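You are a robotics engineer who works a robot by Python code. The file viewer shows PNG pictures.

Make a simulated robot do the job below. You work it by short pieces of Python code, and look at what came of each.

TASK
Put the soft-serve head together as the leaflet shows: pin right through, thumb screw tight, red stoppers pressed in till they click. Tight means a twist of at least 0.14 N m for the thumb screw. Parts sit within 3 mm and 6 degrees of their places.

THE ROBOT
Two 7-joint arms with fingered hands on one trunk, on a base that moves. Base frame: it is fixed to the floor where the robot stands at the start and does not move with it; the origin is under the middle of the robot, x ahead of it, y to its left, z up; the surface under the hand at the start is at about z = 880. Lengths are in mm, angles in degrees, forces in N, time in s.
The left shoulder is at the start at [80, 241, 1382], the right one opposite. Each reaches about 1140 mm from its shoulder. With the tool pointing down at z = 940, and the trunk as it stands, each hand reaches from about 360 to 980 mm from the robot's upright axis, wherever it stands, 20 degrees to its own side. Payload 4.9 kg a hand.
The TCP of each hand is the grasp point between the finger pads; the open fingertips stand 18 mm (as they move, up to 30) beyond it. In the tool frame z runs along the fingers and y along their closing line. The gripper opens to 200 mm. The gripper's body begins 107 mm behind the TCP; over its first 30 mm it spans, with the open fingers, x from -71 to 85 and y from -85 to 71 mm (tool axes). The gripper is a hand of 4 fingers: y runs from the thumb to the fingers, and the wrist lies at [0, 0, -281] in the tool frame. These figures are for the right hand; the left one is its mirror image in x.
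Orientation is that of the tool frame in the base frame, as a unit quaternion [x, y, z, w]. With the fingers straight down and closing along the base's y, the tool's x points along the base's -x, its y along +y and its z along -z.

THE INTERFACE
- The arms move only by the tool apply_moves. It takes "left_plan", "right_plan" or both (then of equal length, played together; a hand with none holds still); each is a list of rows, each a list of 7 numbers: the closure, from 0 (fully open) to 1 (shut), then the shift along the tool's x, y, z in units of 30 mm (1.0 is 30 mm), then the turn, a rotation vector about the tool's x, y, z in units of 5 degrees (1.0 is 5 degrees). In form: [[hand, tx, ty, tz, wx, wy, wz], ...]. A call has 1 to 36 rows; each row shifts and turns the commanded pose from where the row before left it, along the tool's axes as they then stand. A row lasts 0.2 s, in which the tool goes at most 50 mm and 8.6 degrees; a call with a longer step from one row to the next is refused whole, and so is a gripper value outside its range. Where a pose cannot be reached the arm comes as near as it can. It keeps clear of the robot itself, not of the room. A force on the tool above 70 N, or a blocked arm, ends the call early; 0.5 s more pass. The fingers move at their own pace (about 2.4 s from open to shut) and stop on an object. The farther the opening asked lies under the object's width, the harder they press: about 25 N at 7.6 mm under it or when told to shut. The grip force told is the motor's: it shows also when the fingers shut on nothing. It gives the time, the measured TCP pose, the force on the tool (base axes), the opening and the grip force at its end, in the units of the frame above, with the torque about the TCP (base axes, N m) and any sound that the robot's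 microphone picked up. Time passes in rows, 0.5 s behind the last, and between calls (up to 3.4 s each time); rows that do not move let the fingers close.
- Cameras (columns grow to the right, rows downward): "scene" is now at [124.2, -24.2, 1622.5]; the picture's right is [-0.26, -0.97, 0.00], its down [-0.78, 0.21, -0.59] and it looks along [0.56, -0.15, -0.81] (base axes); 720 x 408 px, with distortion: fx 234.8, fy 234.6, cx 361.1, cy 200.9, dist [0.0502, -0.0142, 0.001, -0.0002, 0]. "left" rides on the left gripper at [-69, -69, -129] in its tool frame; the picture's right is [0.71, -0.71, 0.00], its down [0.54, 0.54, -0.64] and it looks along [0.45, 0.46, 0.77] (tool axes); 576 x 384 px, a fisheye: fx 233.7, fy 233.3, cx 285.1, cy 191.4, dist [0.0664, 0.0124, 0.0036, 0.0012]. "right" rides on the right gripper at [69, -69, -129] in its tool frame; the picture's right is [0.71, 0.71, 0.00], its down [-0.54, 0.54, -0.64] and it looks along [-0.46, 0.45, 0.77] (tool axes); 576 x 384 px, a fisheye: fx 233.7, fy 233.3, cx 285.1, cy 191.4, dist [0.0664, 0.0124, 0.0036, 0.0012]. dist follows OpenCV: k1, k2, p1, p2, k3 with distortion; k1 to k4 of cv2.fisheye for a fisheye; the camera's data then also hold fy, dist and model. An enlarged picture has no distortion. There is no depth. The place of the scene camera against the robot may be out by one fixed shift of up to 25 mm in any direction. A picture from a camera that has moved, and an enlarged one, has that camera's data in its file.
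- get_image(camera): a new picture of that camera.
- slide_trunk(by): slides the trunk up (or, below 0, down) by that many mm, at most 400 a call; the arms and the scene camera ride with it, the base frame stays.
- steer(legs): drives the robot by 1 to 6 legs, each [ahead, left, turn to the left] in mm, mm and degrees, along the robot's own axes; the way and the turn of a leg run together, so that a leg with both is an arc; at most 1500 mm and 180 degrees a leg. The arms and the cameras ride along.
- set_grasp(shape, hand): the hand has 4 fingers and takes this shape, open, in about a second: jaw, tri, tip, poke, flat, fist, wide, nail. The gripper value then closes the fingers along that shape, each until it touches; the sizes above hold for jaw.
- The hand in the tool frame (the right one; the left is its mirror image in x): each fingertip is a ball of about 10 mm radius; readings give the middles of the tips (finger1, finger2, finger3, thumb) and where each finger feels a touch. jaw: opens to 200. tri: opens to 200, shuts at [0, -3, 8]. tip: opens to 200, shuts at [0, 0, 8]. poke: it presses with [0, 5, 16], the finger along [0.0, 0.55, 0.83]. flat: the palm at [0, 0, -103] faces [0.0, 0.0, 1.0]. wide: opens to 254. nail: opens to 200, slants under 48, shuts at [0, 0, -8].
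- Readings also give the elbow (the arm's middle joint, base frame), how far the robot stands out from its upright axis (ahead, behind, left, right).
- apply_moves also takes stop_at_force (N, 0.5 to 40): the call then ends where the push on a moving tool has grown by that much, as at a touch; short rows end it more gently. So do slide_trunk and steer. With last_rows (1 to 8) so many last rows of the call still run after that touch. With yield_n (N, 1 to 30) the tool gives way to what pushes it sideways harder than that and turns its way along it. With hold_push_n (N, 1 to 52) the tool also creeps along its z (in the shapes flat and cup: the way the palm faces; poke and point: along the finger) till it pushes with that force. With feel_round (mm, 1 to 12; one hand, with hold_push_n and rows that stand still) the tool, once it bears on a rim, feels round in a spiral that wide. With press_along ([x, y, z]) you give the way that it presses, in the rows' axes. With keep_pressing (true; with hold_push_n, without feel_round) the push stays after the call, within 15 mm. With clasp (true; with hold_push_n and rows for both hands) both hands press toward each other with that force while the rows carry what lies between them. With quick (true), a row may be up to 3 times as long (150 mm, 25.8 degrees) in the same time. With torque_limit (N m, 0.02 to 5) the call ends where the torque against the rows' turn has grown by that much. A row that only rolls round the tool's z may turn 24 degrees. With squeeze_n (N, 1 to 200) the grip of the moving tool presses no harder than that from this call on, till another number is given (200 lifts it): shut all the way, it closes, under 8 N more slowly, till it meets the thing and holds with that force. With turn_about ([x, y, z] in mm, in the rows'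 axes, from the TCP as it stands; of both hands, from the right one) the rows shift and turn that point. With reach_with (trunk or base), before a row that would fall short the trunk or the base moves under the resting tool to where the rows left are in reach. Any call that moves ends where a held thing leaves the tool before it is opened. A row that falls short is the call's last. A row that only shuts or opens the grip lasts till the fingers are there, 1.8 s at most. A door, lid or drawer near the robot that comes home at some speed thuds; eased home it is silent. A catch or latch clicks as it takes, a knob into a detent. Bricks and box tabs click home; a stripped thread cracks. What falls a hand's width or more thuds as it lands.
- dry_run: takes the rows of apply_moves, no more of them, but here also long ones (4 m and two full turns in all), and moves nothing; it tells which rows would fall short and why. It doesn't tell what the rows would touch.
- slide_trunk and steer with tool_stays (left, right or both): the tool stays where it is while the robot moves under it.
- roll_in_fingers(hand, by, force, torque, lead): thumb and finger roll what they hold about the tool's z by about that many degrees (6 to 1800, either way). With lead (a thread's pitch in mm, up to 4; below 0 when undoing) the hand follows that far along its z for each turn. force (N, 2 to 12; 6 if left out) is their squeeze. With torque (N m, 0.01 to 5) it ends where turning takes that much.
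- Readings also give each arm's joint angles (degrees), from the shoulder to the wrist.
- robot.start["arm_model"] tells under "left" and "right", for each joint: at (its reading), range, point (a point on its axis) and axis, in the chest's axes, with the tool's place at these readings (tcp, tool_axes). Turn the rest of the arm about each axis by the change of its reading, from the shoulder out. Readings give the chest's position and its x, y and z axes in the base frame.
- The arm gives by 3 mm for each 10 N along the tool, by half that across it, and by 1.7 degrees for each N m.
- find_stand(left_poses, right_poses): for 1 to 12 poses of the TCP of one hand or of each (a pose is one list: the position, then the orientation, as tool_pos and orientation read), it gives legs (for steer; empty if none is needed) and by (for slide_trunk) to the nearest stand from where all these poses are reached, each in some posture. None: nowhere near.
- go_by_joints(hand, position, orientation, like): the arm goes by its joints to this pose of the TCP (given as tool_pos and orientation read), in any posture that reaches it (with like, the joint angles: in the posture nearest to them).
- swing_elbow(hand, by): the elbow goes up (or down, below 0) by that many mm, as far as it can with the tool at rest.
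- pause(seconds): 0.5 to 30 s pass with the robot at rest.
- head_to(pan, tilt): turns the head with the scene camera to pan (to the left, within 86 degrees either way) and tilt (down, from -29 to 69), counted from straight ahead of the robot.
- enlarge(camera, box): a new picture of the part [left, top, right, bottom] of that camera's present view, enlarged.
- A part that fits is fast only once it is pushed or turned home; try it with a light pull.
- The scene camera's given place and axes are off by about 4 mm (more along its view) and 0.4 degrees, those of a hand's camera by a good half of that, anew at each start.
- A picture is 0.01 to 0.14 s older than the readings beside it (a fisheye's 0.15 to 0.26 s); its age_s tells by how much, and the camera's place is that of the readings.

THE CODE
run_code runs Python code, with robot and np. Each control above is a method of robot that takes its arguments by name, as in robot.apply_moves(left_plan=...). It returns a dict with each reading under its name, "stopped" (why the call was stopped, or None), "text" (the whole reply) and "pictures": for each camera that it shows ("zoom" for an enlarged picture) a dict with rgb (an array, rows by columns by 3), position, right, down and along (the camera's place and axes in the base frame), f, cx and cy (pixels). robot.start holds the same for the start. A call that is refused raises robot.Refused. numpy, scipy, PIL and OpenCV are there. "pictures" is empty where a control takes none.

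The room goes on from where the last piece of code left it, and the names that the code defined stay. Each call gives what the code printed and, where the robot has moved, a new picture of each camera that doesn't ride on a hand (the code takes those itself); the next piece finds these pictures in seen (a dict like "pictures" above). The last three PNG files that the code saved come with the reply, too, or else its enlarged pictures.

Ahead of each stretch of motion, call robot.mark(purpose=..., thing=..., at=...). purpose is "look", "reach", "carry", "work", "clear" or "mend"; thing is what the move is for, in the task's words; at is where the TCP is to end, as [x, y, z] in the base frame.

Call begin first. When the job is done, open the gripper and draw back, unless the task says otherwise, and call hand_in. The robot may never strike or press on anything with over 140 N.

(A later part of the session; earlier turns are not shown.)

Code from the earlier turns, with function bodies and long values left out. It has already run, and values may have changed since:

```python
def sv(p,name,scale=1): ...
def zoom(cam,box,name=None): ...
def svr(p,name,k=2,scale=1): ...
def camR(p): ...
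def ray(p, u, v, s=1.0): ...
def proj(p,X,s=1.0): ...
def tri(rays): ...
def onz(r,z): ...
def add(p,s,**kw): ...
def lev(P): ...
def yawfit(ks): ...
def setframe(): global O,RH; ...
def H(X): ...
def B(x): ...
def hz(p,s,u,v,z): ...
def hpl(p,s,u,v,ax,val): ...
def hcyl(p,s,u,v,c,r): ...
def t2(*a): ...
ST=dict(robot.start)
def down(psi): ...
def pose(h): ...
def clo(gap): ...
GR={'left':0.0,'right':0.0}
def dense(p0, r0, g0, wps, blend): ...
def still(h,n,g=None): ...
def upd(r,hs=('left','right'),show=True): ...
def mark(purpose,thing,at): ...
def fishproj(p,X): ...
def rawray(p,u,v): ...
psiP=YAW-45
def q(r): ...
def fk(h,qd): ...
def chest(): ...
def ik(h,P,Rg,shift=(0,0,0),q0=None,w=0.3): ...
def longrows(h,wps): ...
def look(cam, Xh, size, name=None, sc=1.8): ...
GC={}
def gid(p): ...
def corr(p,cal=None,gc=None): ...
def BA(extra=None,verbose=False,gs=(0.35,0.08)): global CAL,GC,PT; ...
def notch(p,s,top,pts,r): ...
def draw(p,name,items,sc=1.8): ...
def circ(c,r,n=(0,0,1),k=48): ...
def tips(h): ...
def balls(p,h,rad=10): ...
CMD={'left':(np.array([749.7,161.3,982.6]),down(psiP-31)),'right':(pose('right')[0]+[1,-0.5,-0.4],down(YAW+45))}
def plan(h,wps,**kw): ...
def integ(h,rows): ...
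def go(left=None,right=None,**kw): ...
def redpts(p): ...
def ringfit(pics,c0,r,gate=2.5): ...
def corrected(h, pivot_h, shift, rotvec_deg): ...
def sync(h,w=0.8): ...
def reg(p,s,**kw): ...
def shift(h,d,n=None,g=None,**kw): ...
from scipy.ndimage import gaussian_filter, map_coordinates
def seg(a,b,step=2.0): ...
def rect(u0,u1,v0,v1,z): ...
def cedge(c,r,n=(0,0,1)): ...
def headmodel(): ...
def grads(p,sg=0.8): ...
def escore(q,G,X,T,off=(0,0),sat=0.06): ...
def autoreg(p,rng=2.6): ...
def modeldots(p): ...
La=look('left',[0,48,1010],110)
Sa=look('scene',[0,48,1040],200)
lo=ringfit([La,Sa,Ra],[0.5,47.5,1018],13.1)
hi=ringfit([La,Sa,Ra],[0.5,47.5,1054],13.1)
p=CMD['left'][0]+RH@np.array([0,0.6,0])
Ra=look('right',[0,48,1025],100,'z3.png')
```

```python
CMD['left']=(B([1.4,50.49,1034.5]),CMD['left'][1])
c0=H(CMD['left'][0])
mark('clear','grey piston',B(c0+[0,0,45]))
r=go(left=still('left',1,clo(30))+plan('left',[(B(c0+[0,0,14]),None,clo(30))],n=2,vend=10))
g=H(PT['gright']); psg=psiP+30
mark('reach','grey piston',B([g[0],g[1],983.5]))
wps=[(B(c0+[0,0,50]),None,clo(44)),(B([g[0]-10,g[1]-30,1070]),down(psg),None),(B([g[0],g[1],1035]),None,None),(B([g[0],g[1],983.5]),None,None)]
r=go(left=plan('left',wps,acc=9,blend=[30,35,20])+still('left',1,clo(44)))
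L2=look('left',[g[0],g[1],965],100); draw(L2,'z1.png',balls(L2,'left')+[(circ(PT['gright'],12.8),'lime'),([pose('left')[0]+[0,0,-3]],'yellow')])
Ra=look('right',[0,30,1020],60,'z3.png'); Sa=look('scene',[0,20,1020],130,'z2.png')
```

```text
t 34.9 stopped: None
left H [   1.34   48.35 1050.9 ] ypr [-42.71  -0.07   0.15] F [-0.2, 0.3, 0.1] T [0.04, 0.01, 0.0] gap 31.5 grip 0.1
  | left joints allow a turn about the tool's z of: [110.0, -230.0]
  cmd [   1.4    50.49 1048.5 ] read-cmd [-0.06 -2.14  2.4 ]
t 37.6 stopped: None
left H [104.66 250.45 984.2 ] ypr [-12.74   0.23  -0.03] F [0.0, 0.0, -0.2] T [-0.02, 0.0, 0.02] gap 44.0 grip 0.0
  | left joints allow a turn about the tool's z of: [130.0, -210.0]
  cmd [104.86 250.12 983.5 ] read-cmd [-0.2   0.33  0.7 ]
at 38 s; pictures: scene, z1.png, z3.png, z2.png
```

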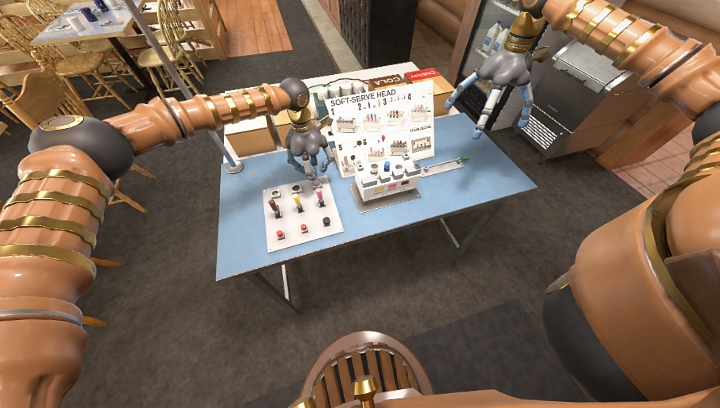

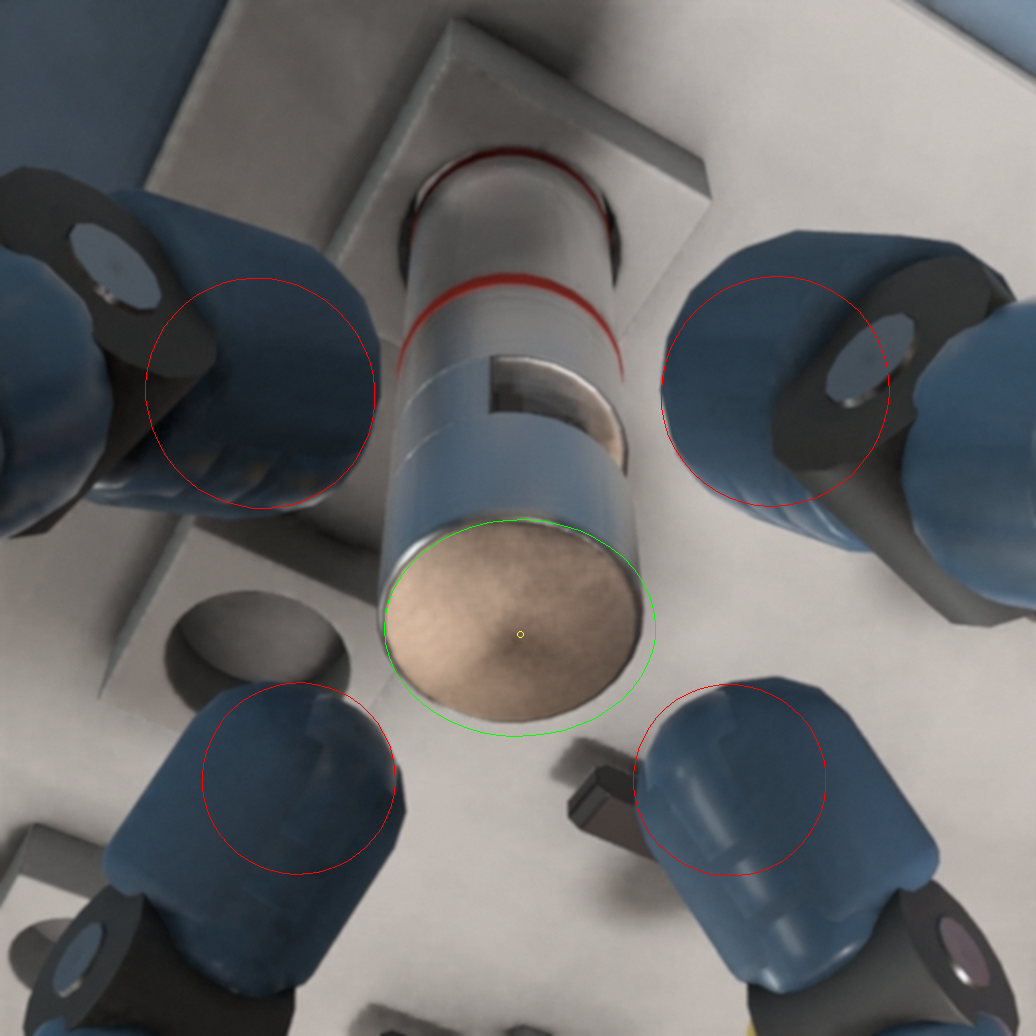

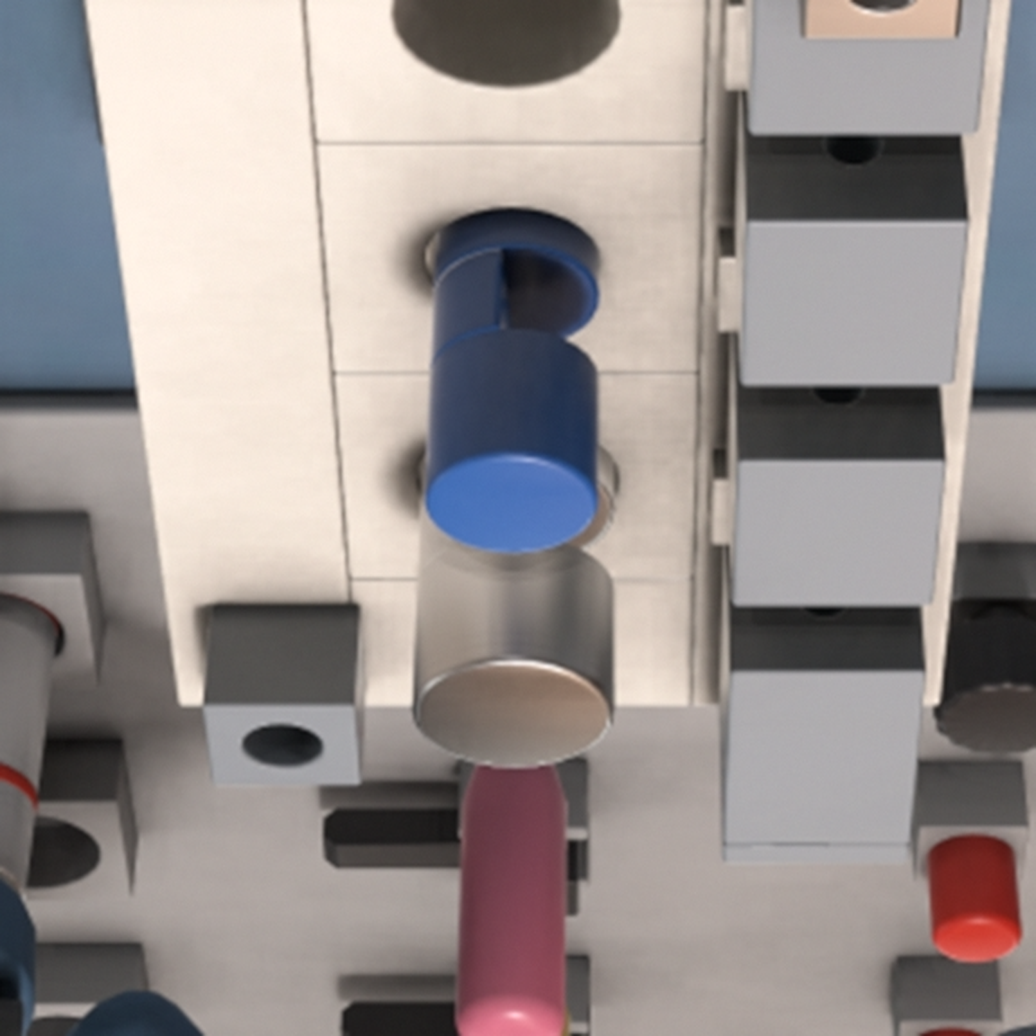

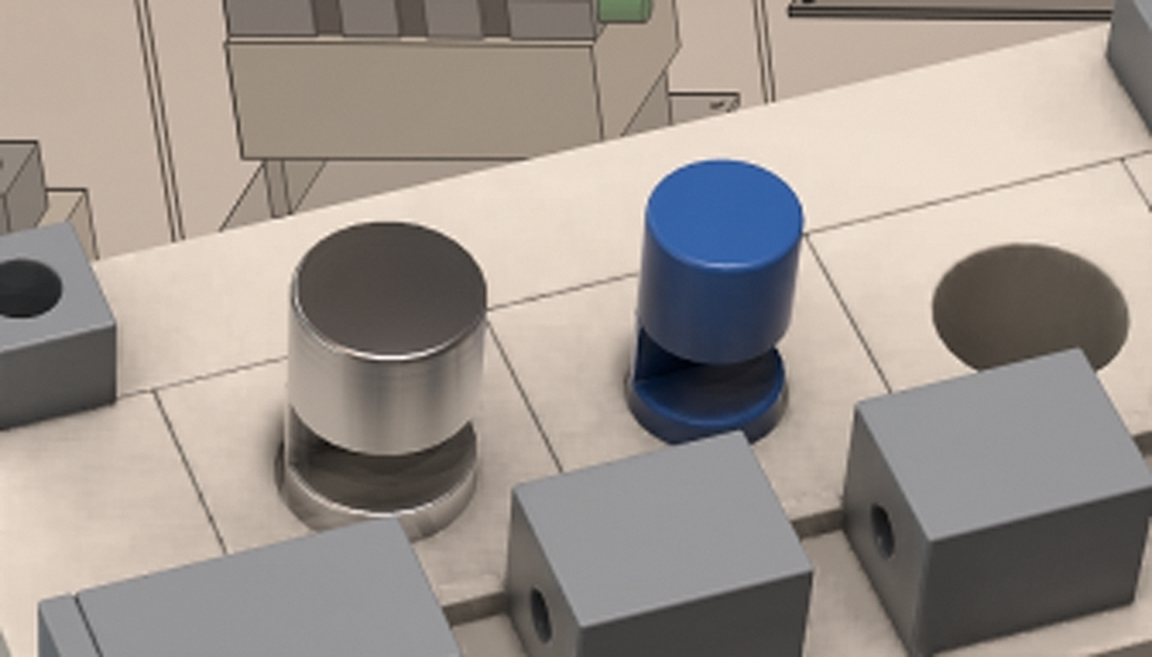

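```python
r=go(left=shift('left',[0.9,-0.3,-1.5],n=1,g=clo(36))+still('left',2,clo(16)))
if 23.5<ST['left_finger_gap']<27:
    c0=H(CMD['left'][0]); br=H(PT['boreR']); ps=psiP-4
    wps=[(B(c0+[0,0,35]),None,None),(B(c0+[-10,-10,150]),None,None),(B([15,60,1160]),down(ps),None),(B([0.8,br[1]+1,1156]),None,None),(B([0.8,br[1]+1,1102]),None,None)]
    mark('carry','grey piston',B([0,br[1],1102]))
    r=go(left=plan('left',wps,acc=9,blend=[0,45,40,22])+still('left',2))
    La=look('left',[0,-48,1010],110); Sa=look('scene',[0,-48,1040],200); Ra=look('right',[0,-48,1045],130)
    print([autoreg(p) for p in(La,Sa,Ra)]); c=H(pose('left')[0])
    lo=ringfit([La,Sa,Ra],c+[0,0,-82],13.1); hi=ringfit([La,Sa,Ra],c+[0,0,-46],13.1); print(lo,hi,H(PT['boreR']),c)
    for p,n,s in((La,'z1.png',1.8),(Sa,'z2.png',1.6),(Ra,'z3.png',1.8)):
        draw(p,n,modeldots(p)+[(circ(B(lo[0]),13.1),'lime'),(circ(B(hi[0]),13.1),'lime')],s)
```

```text
t 39.2 stopped: None
left H [104.78 248.44 983.5 ] ypr [-12.74   0.22  -0.14] F [0.2, 0.3, 0.6] T [0.02, 0.0, 0.0] gap 23.3 grip 17.7
  | left_mean force: [-0.32, 0.18, -0.03]
  | left_touch: [[-13.3, -1.1, 8.3], [-0.9, 13.1, 6.8], [13.2, 0.0, 6.5], [-0.1, -13.7, 6.7]]
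  | right_mean force: [-0.04, -0.23, 0.2]
  | left joints allow a turn about the tool's z of: [130.0, -210.0]
  cmd [105.76 249.82 982.  ] read-cmd [-0.98 -1.37  1.5 ]
at 39 s; pictures: scene
```

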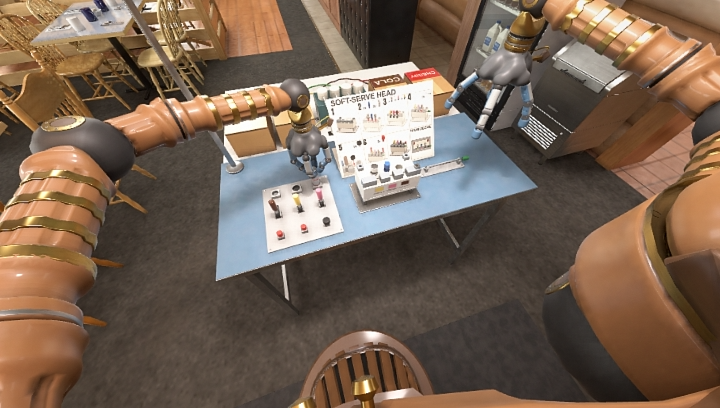

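```python
print(ST['left_fingertips'])
L2=look('left',[g[0],g[1],965],100); draw(L2,'z1.png',balls(L2,'left')+[(circ(PT['gright'],12.8),'lime'),([pose('left')[0]+[0,0,-3]],'yellow')])
```

```text
[[-18.4, 0.9, 7.6], [0.3, 20.0, 7.3], [20.1, 0.2, 6.8], [-0.1, -19.1, 7.3]]
at 39 s; pictures: z1.png
```

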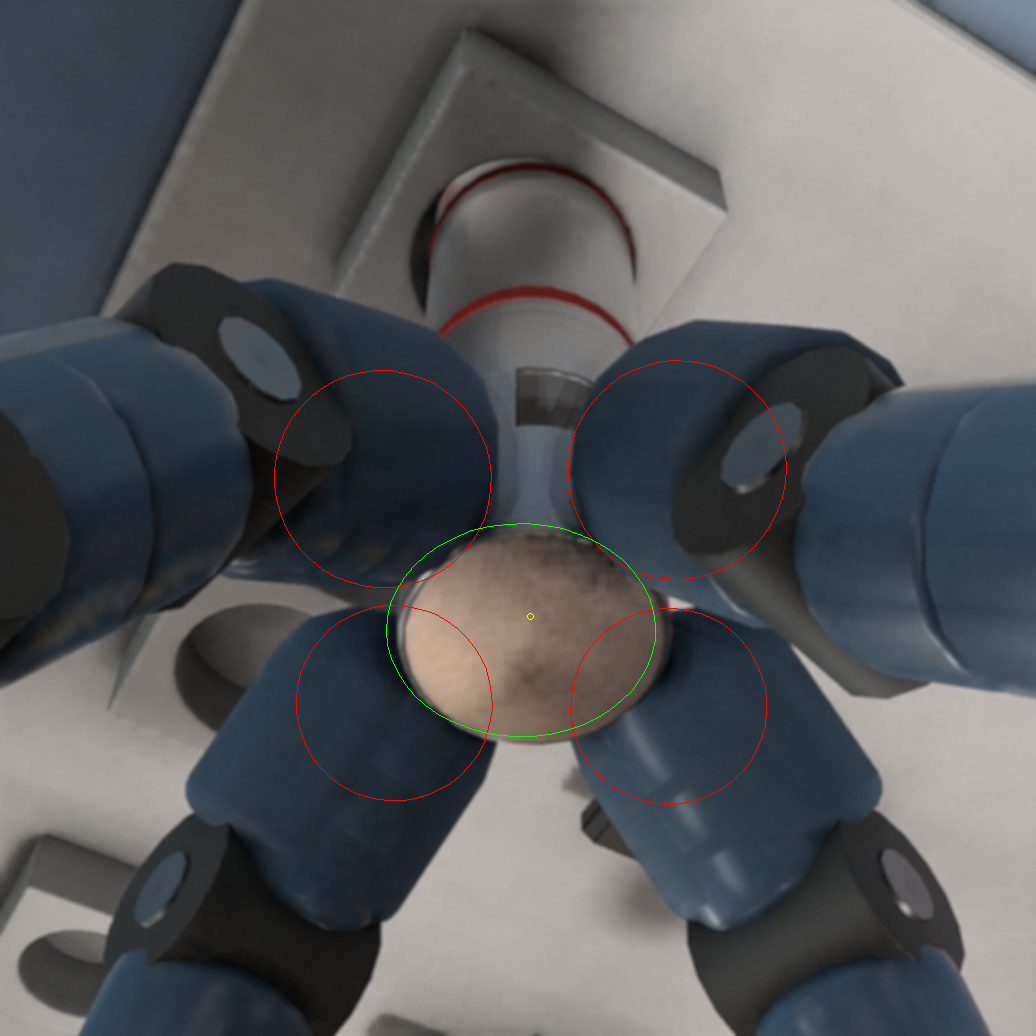

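```python
GR['left']=clo(14)
c0=H(CMD['left'][0]); br=H(PT['boreR']); ps=psiP-3
wps=[(B(c0+[0,0,35]),None,None),(B(c0+[-10,-10,150]),None,None),(B([15,60,1160]),down(ps),None),(B([0.8,br[1]+1,1156]),None,None),(B([0.8,br[1]+1,1101]),None,None)]
mark('carry','grey piston',B([0,br[1],1101]))
r=go(left=plan('left',wps,acc=9,blend=[0,45,40,22])+still('left',2))
La=look('left',[0,-48,1010],110); Sa=look('scene',[0,-48,1040],200); Ra=look('right',[0,-48,1045],130)
print([autoreg(p) for p in(La,Sa,Ra)]); c=H(pose('left')[0])
lo=ringfit([La,Sa,Ra],c+[0,0,-82],13.1); hi=ringfit([La,Sa,Ra],c+[0,0,-46],13.1); print(lo,hi,H(PT['boreR']),c)
for p,n,s in((La,'z1.png',1.8),(Sa,'z2.png',1.6),(Ra,'z3.png',1.8)):
    draw(p,n,modeldots(p)+[(circ(B(lo[0]),13.1),'lime'),(circ(B(hi[0]),13.1),'lime')],s)
```

```text
t 42.9 stopped: None
left H [   1.24  -48.52 1102.  ] ypr [-45.54   0.26   0.02] F [0.5, 0.1, -1.3] T [-0.01, 0.04, 0.03] gap 23.6 grip 24.5
  | left_mean force: [-0.34, -0.36, -1.66]
  | left_touch: [[-12.8, -0.2, 7.1], [0.6, 12.4, 6.4], [12.9, 0.1, 6.2], [0.2, -12.0, 7.1]]
  | right_mean force: [0.14, 0.31, -0.12]
  | left joints allow a turn about the tool's z of: [110.0, -230.0]
  cmd [   0.8   -46.84 1101.  ] read-cmd [ 0.44 -1.68  1.  ]
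[array([-0.6,  0.1]), array([-0.15, -0.2 ]), array([0.15, 0.85])]
(array([   0.99,  -47.38, 1019.7 ]), [500, 612, 846], 0.49) (array([   0.86,  -48.07, 1055.6 ]), [823, 733, 1034], 0.52) [   0.1   -47.84 1001.29] [   1.24  -48.52 1102.  ]
at 43 s; pictures: scene, z1.png, z2.png, z3.png
```

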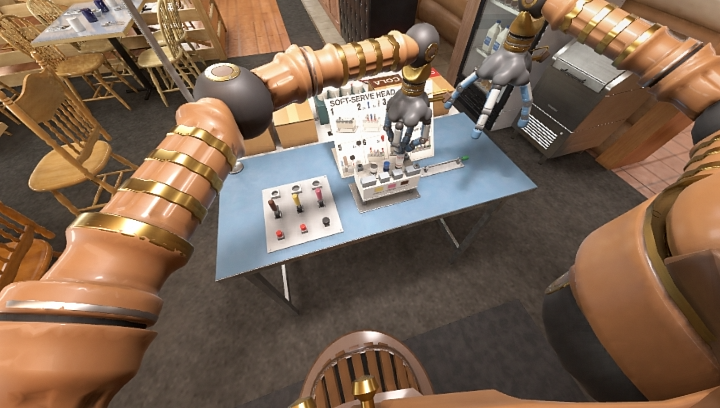

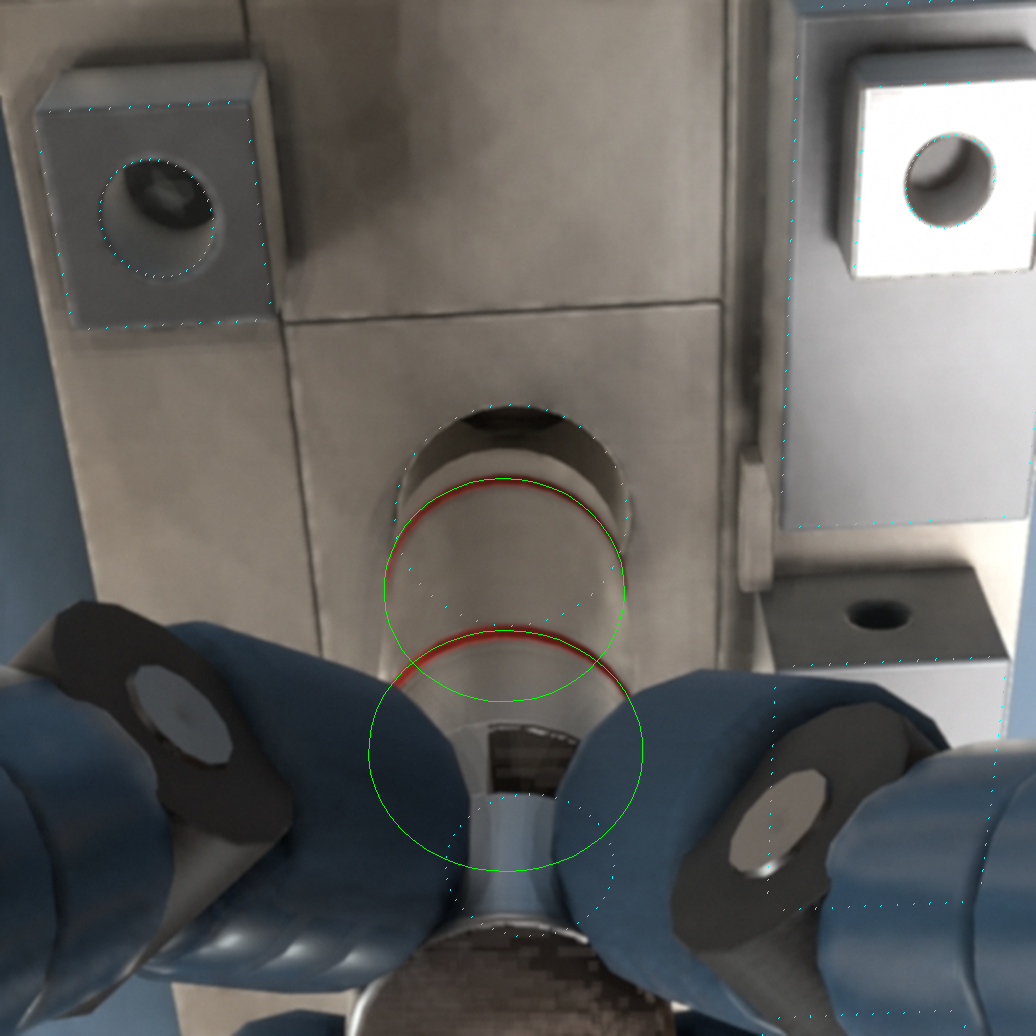

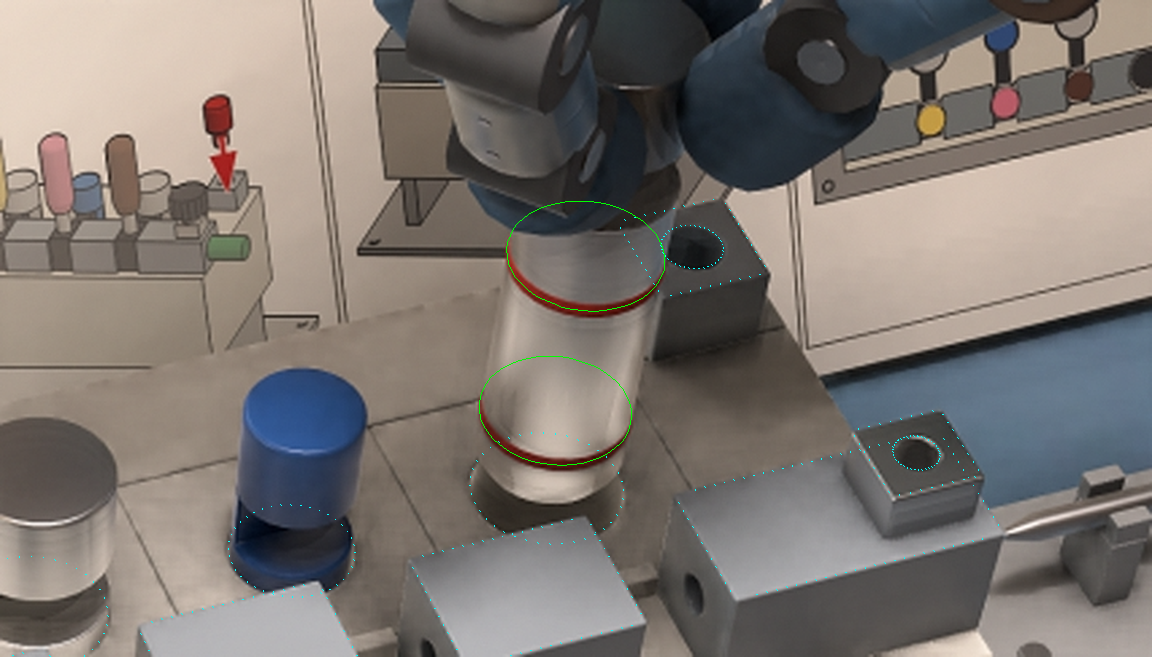

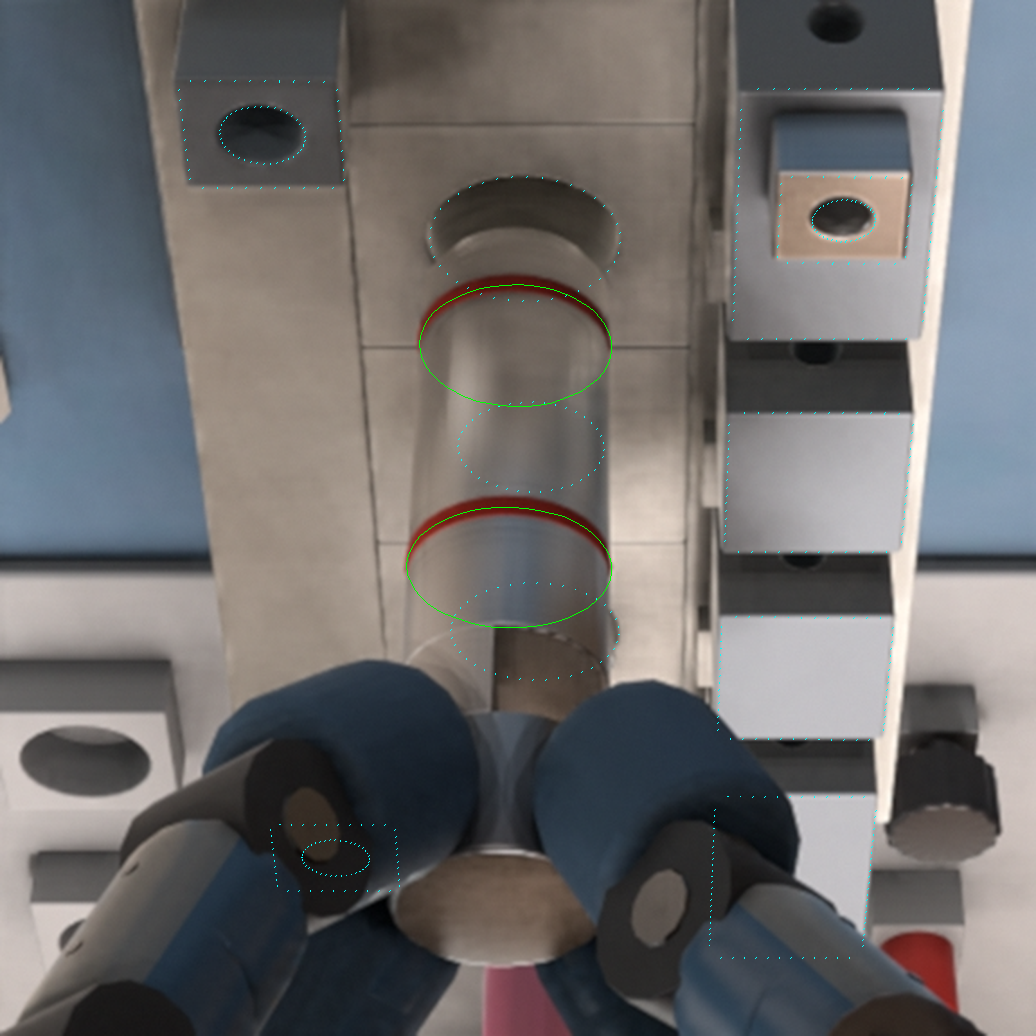

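```python
p1,r1=corrected('left',[1.0,-47.2,1008],[-0.9,-0.6,-2],[-0.6,0,0])
mark('carry','grey piston',p1+[0,0,-64])
r=go(left=plan('left',[(p1,r1,None)],n=1)+plan('left',[(p1+[0,0,-68],r1,None)],start=(p1,r1),vmax=5,acc=4),stop_at_force=5)
Ra=look('right',[0,-48,1025],100,'z3.png'); Sa=look('scene',[0,-48,1030],160,'z2.png')
```

```text
t 46.7 stopped: stopped in row 15 (left hand): the force on the tool changed by as much as was asked; the commanded pose now lies on the row's line, as far along as the tool got
left H [   0.02  -48.97 1036.  ] ypr [-45.54  -0.45  -0.18] F [-0.4, 0.4, 0.0] T [0.0, 0.03, -0.02] gap 23.7 grip 25.0
  | left_touch: [[-13.0, 0.5, 6.0], [-0.1, 12.5, 6.8], [13.2, 0.4, 7.0], [0.1, -11.7, 7.0]]
  | left joints allow a turn about the tool's z of: [110.0, -230.0]
  | stopped in row 15 (left hand): the force on the tool changed by as much as was asked; the commanded pose now lies on the row's line, as far along as the tool got
  resync; planned end [  -0.1   -46.46 1031.01]
  cmd [   0.02  -48.97 1036.  ] read-cmd [0. 0. 0.]
at 47 s; pictures: scene, z3.png, z2.png
```

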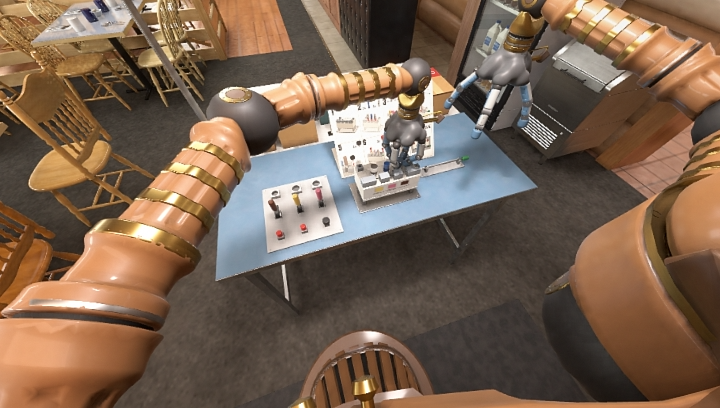

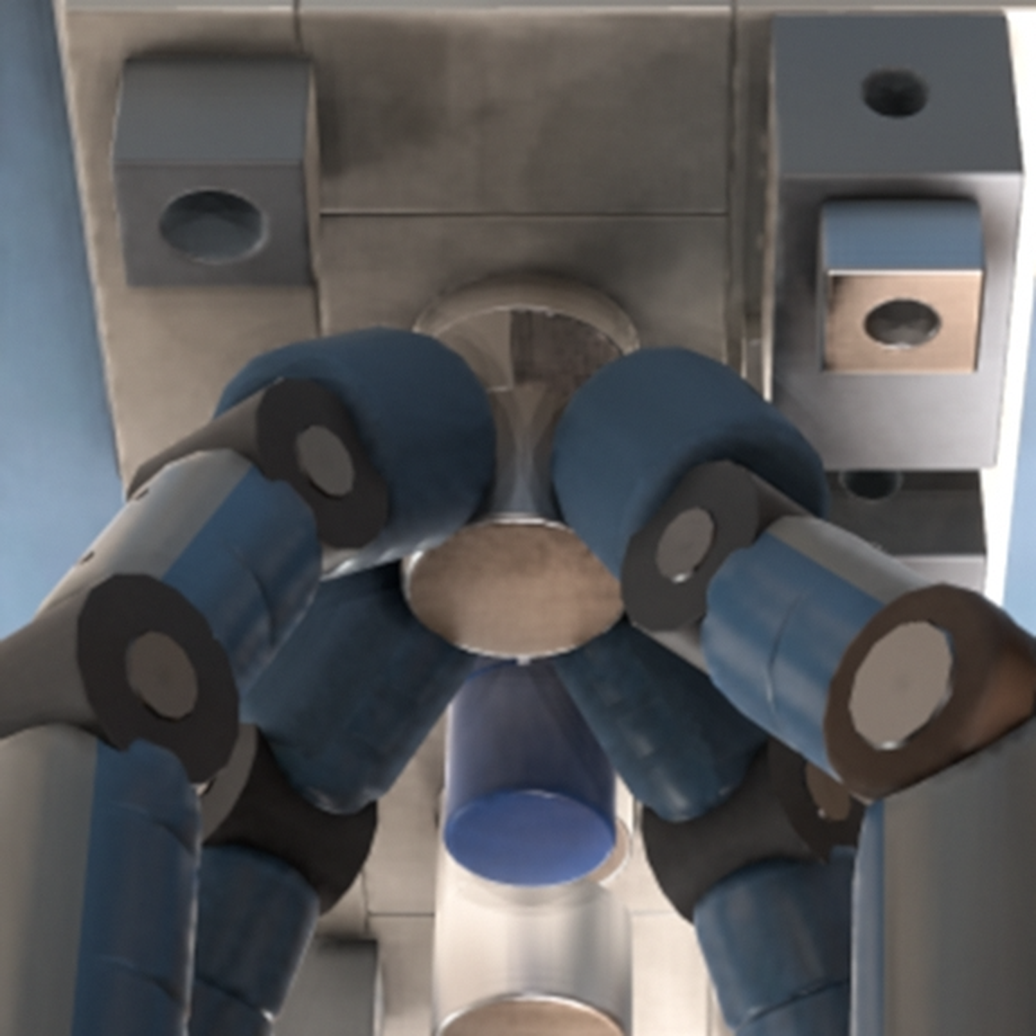

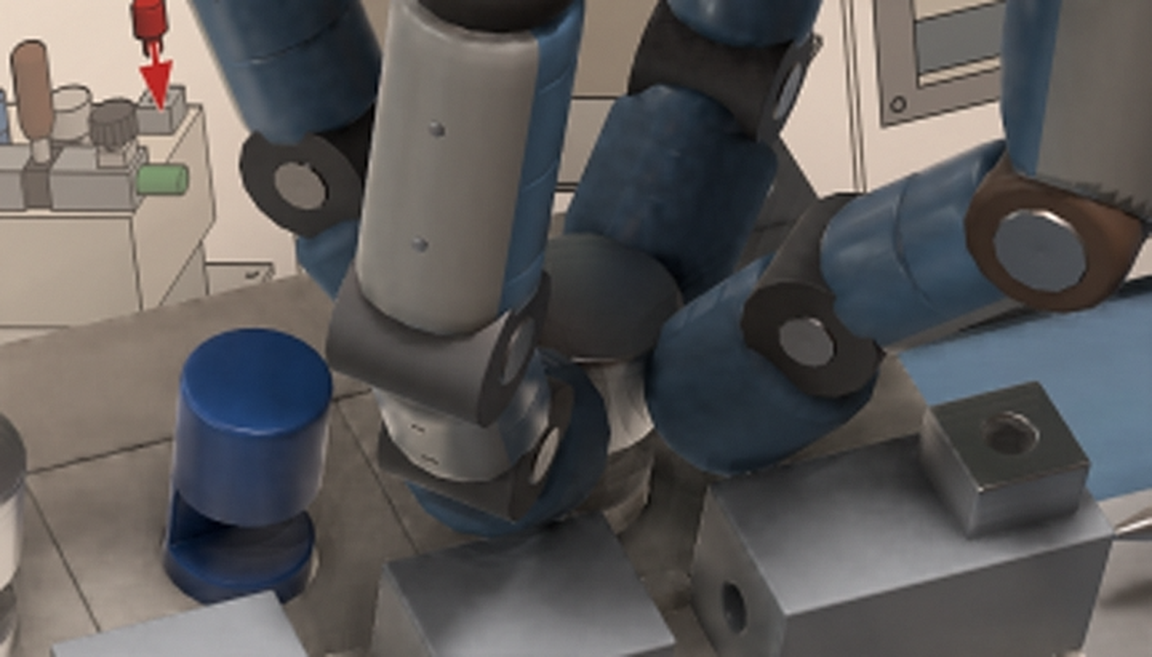

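```python
CMD['left']=(B([-0.1,-46.9,1035.0]),CMD['left'][1])
c0=H(CMD['left'][0])
mark('clear','grey piston',B(c0+[0,0,45]))
r=go(left=still('left',1,clo(30))+plan('left',[(B(c0+[0,0,14]),None,clo(30))],n=2,vend=10))
g=H(PT['yellow']); print(g)
mark('reach','yellow handle',B([g[0],g[1],974]))
wps=[(B(c0+[0,0,52]),None,clo(42)),(B([g[0],g[1]-30,1070]),down(psiP),None),(B([g[0],g[1],1030]),None,None),(B([g[0],g[1],973.5]),None,None)]
r=go(left=plan('left',wps,acc=9,blend=[30,35,20])+still('left',1,clo(42)))
L2=look('left',[g[0]+5,g[1],940],125); draw(L2,'z1.png',[(circ(PT['yellow'],7),'lime'),([pose('left')[0]+[0,0,3]],'red')])
Ra=look('right',[0,0,1020],130,'z3.png'); Sa=look('scene',[0,0,1020],170,'z2.png')
```

```text
t 48.4 stopped: None
left H [  -1.08  -48.93 1048.8 ] ypr [-45.54  -0.45  -0.18] F [-0.1, -1.1, 0.5] T [-0.02, 0.0, 0.02] gap 30.4 grip 0.1
  | left joints allow a turn about the tool's z of: [110.0, -230.0]
  cmd [  -0.1  -46.9 1049. ] read-cmd [-0.98 -2.03 -0.2 ]
[  4.74 329.75 976.77]
t 52.0 stopped: None
left H [  4.88 329.43 975.6 ] ypr [-42.82   0.24  -0.34] F [-0.9, 0.3, 0.6] T [0.02, 0.02, -0.02] gap 42.0 grip 0.1
  | left joints allow a turn about the tool's z of: [110.0, -250.0]
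  cmd [  4.74 329.75 973.5 ] read-cmd [ 0.14 -0.32  2.1 ]
at 52 s; pictures: scene, z1.png, z3.png, z2.png
```

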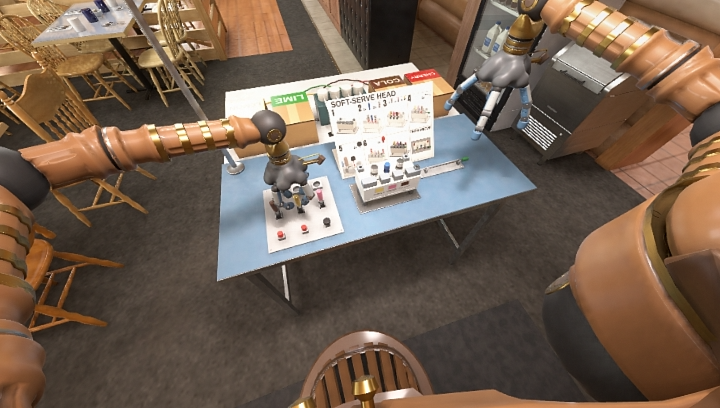

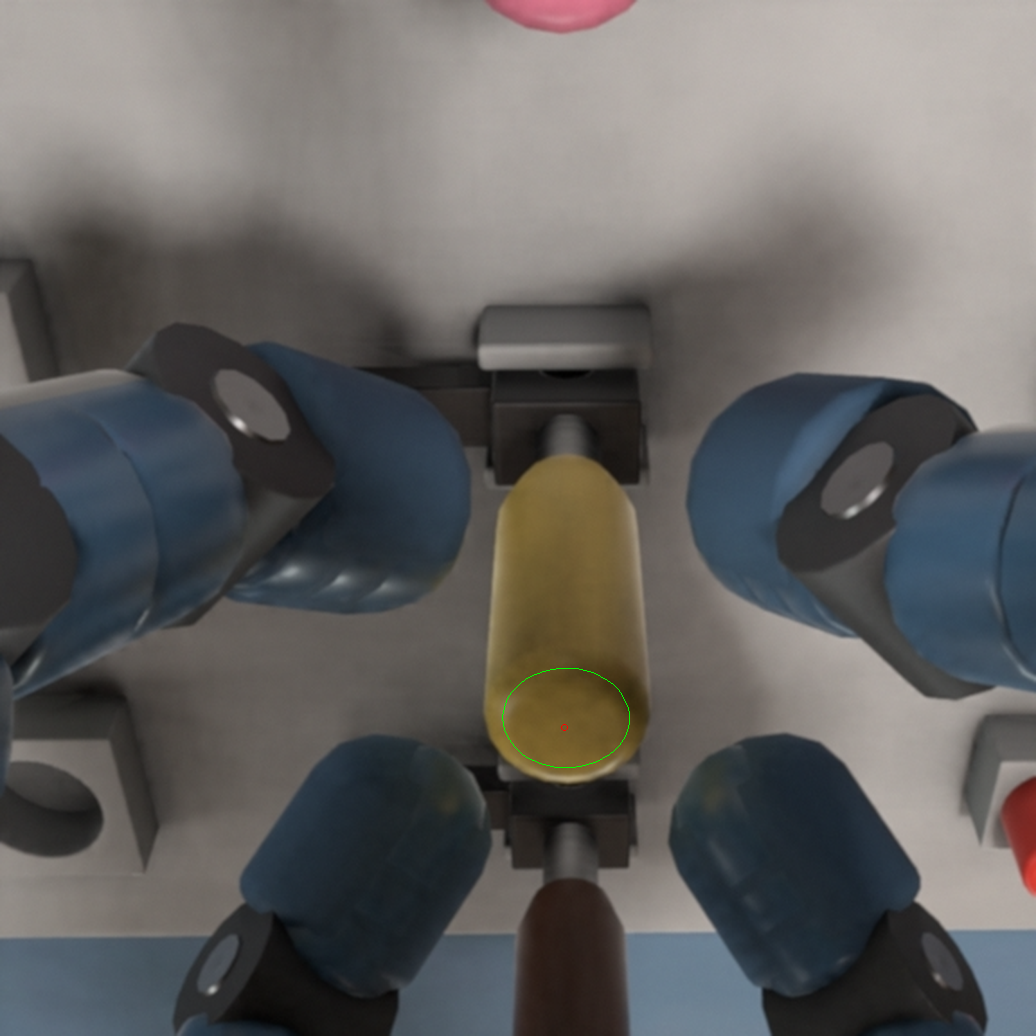

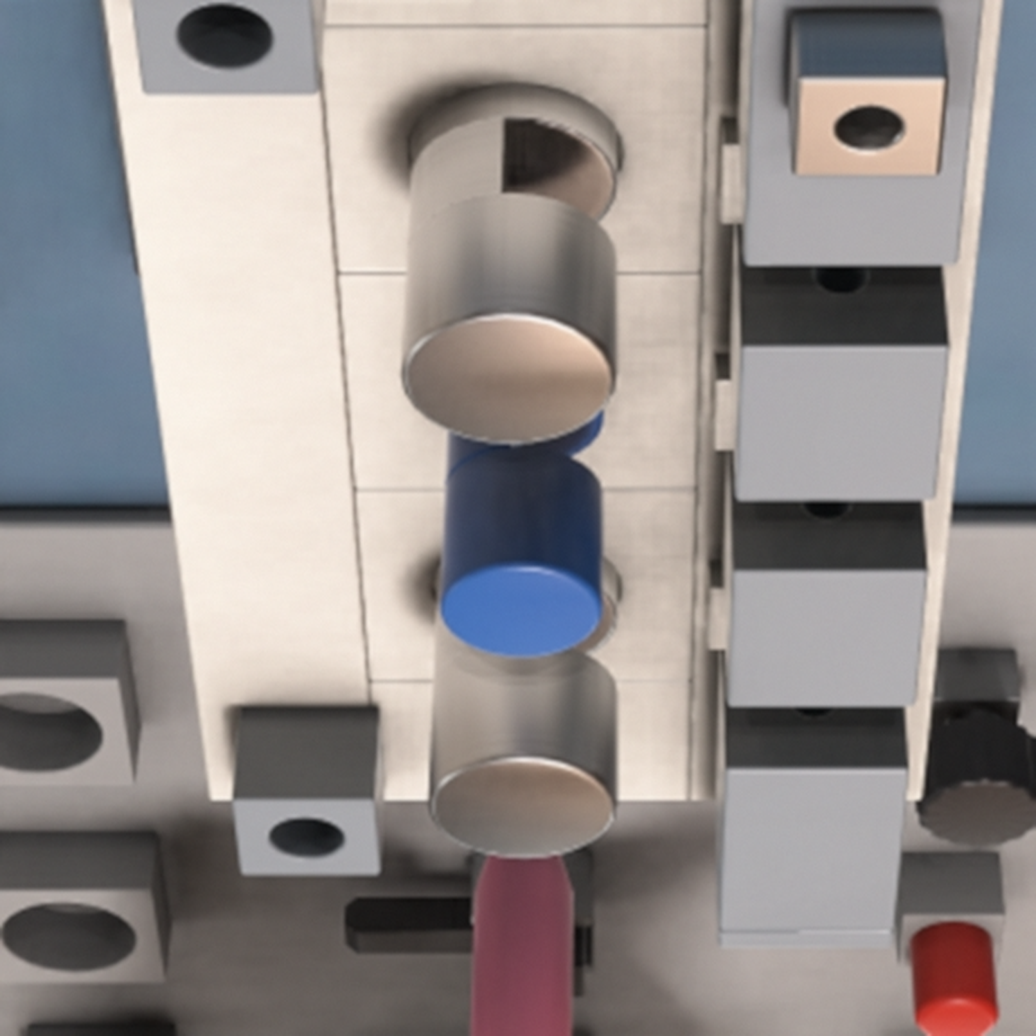

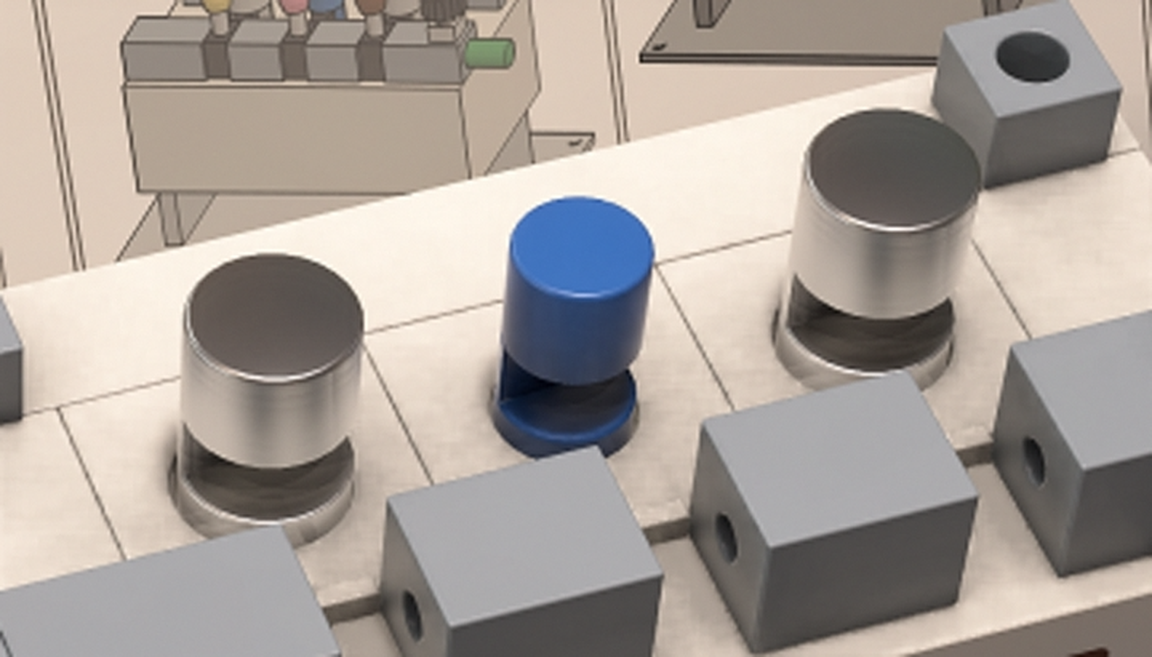

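```python
MNT={'left':(np.array([-69,-69,-129.]),np.array([[.7071,-.7071,0],[.5410,.5410,-.6439],[.4553,.4553,.7651]])),
     'right':(np.array([69,-69,-129.]),np.array([[.7071,.7071,0],[-.5410,.5410,-.6439],[-.4553,.4553,.7651]]))}
def toolcam(p):
    # the same picture with its camera placed by the TCP reading: for measuring against the hand itself
    t,r=p['tool']; o,A=MNT[p['cam']]; q=dict(p); q['position']=t+r.apply(o); q['right'],q['down'],q['along']=r.apply(A); return q
tq=toolcam(L2); print(tq['position']-L2['position'], np.array(L2['along'])-tq['along'])
print(proj(corr(tq),[pose('left')[0]+pose('left')[1].apply([0,0,z]) for z in(-1,8,70)],1.8))
print(hz(tq,1.8,567,718,976.8)-H(pose('left')[0]), hz(tq,1.8,567,442,910)-H(pose('left')[0]))
for uv in[(494,402),(641,402),(495,484),(639,484)]: print(hz(L2,1.8,*uv,910))
```

```text
[ 1.83 -1.21 -0.38] [ 0. -0. -0.]
[[577.28 725.91]
 [577.2  677.65]
 [576.77 429.15]]
[ 1.14 -1.28  1.2 ] [  0.97  -0.27 -65.6 ]
[ 15.07 324.05 910.  ]
[ -6.04 324.13 910.  ]
[ 15.43 337.24 910.  ]
[ -6.08 337.33 910.  ]
at 52 s; pictures: none, as the robot has not moved
```

```python
r=go(left=shift('left',[1.2,-0.5,-1.0],n=1,g=clo(30))+still('left',3,clo(7)))
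print(ST['left_fingertips'])
L2=look('left',[g[0]+5,g[1],940],125); sv(L2,'z0.png',1.8)
if 14<ST['left_finger_gap']<20:
    c0=H(CMD['left'][0])
    wps=[(B(c0+[0,0,30]),None,None),(B(c0+[-10,0,115]),None,None),(B([-104,150,1110]),None,None),(B([-104,49.5,1092]),None,None)]
    mark('carry','yellow handle',B([-104,48,1092]))
    r=go(left=plan('left',wps,acc=9,blend=[0,45,40])+still('left',2))
    La=look('left',[-75,48,1020],130); Sa=look('scene',[-70,48,1035],200); Ra=look('right',[-70,48,1040],130)
    print([autoreg(p) for p in(La,Sa,Ra)])
    for p,n,s in((La,'z1.png',1.8),(Sa,'z2.png',1.6),(Ra,'z3.png',1.8)): draw(p,n,modeldots(p),s)
```

```text
t 53.4 stopped: None
left H [  5.19 329.52 974.  ] ypr [-42.82   0.13  -0.3 ] F [0.0, 0.0, 0.5] T [0.01, -0.01, 0.0] gap 17.1 grip 16.9
  | left_mean force: [0.01, 0.15, 0.1]
  | left_touch: [[-7.9, -0.1, 6.7], [-0.1, 10.3, 6.8], [9.4, 0.4, 6.3], [-0.3, -8.0, 6.9]]
  | right_mean force: [-0.41, 0.12, 0.03]
  | left joints allow a turn about the tool's z of: [110.0, -250.0]
  cmd [  5.94 329.25 972.5 ] read-cmd [-0.75  0.27  1.5 ]
[[-15.3, -0.2, 6.7], [0.0, 16.7, 6.4], [16.7, 0.0, 6.4], [0.1, -14.6, 7.8]]
t 56.7 stopped: None
left H [-103.67   50.07 1095.3 ] ypr [-42.82   0.17  -0.19] F [0.2, 0.2, -0.3] T [-0.03, 0.0, -0.02] gap 16.7 grip 17.5
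  | left_mean force: [0.13, -0.26, -0.19]
  | left_touch: [[-9.2, 0.0, 6.2], [0.2, 9.9, 6.9], [9.7, 0.3, 7.3], [0.6, -8.7, 6.8]]
  | right_mean force: [-0.03, -0.17, 0.17]
  | left joints allow a turn about the tool's z of: [130.0, -210.0]
  cmd [-104.    49.5 1092. ] read-cmd [0.33 0.57 3.3 ]
[array([1.1 , 1.15]), array([-0.1 ,  0.25]), array([0.35, 0.95])]
at 57 s; pictures: scene, z1.png, z2.png, z3.png
```

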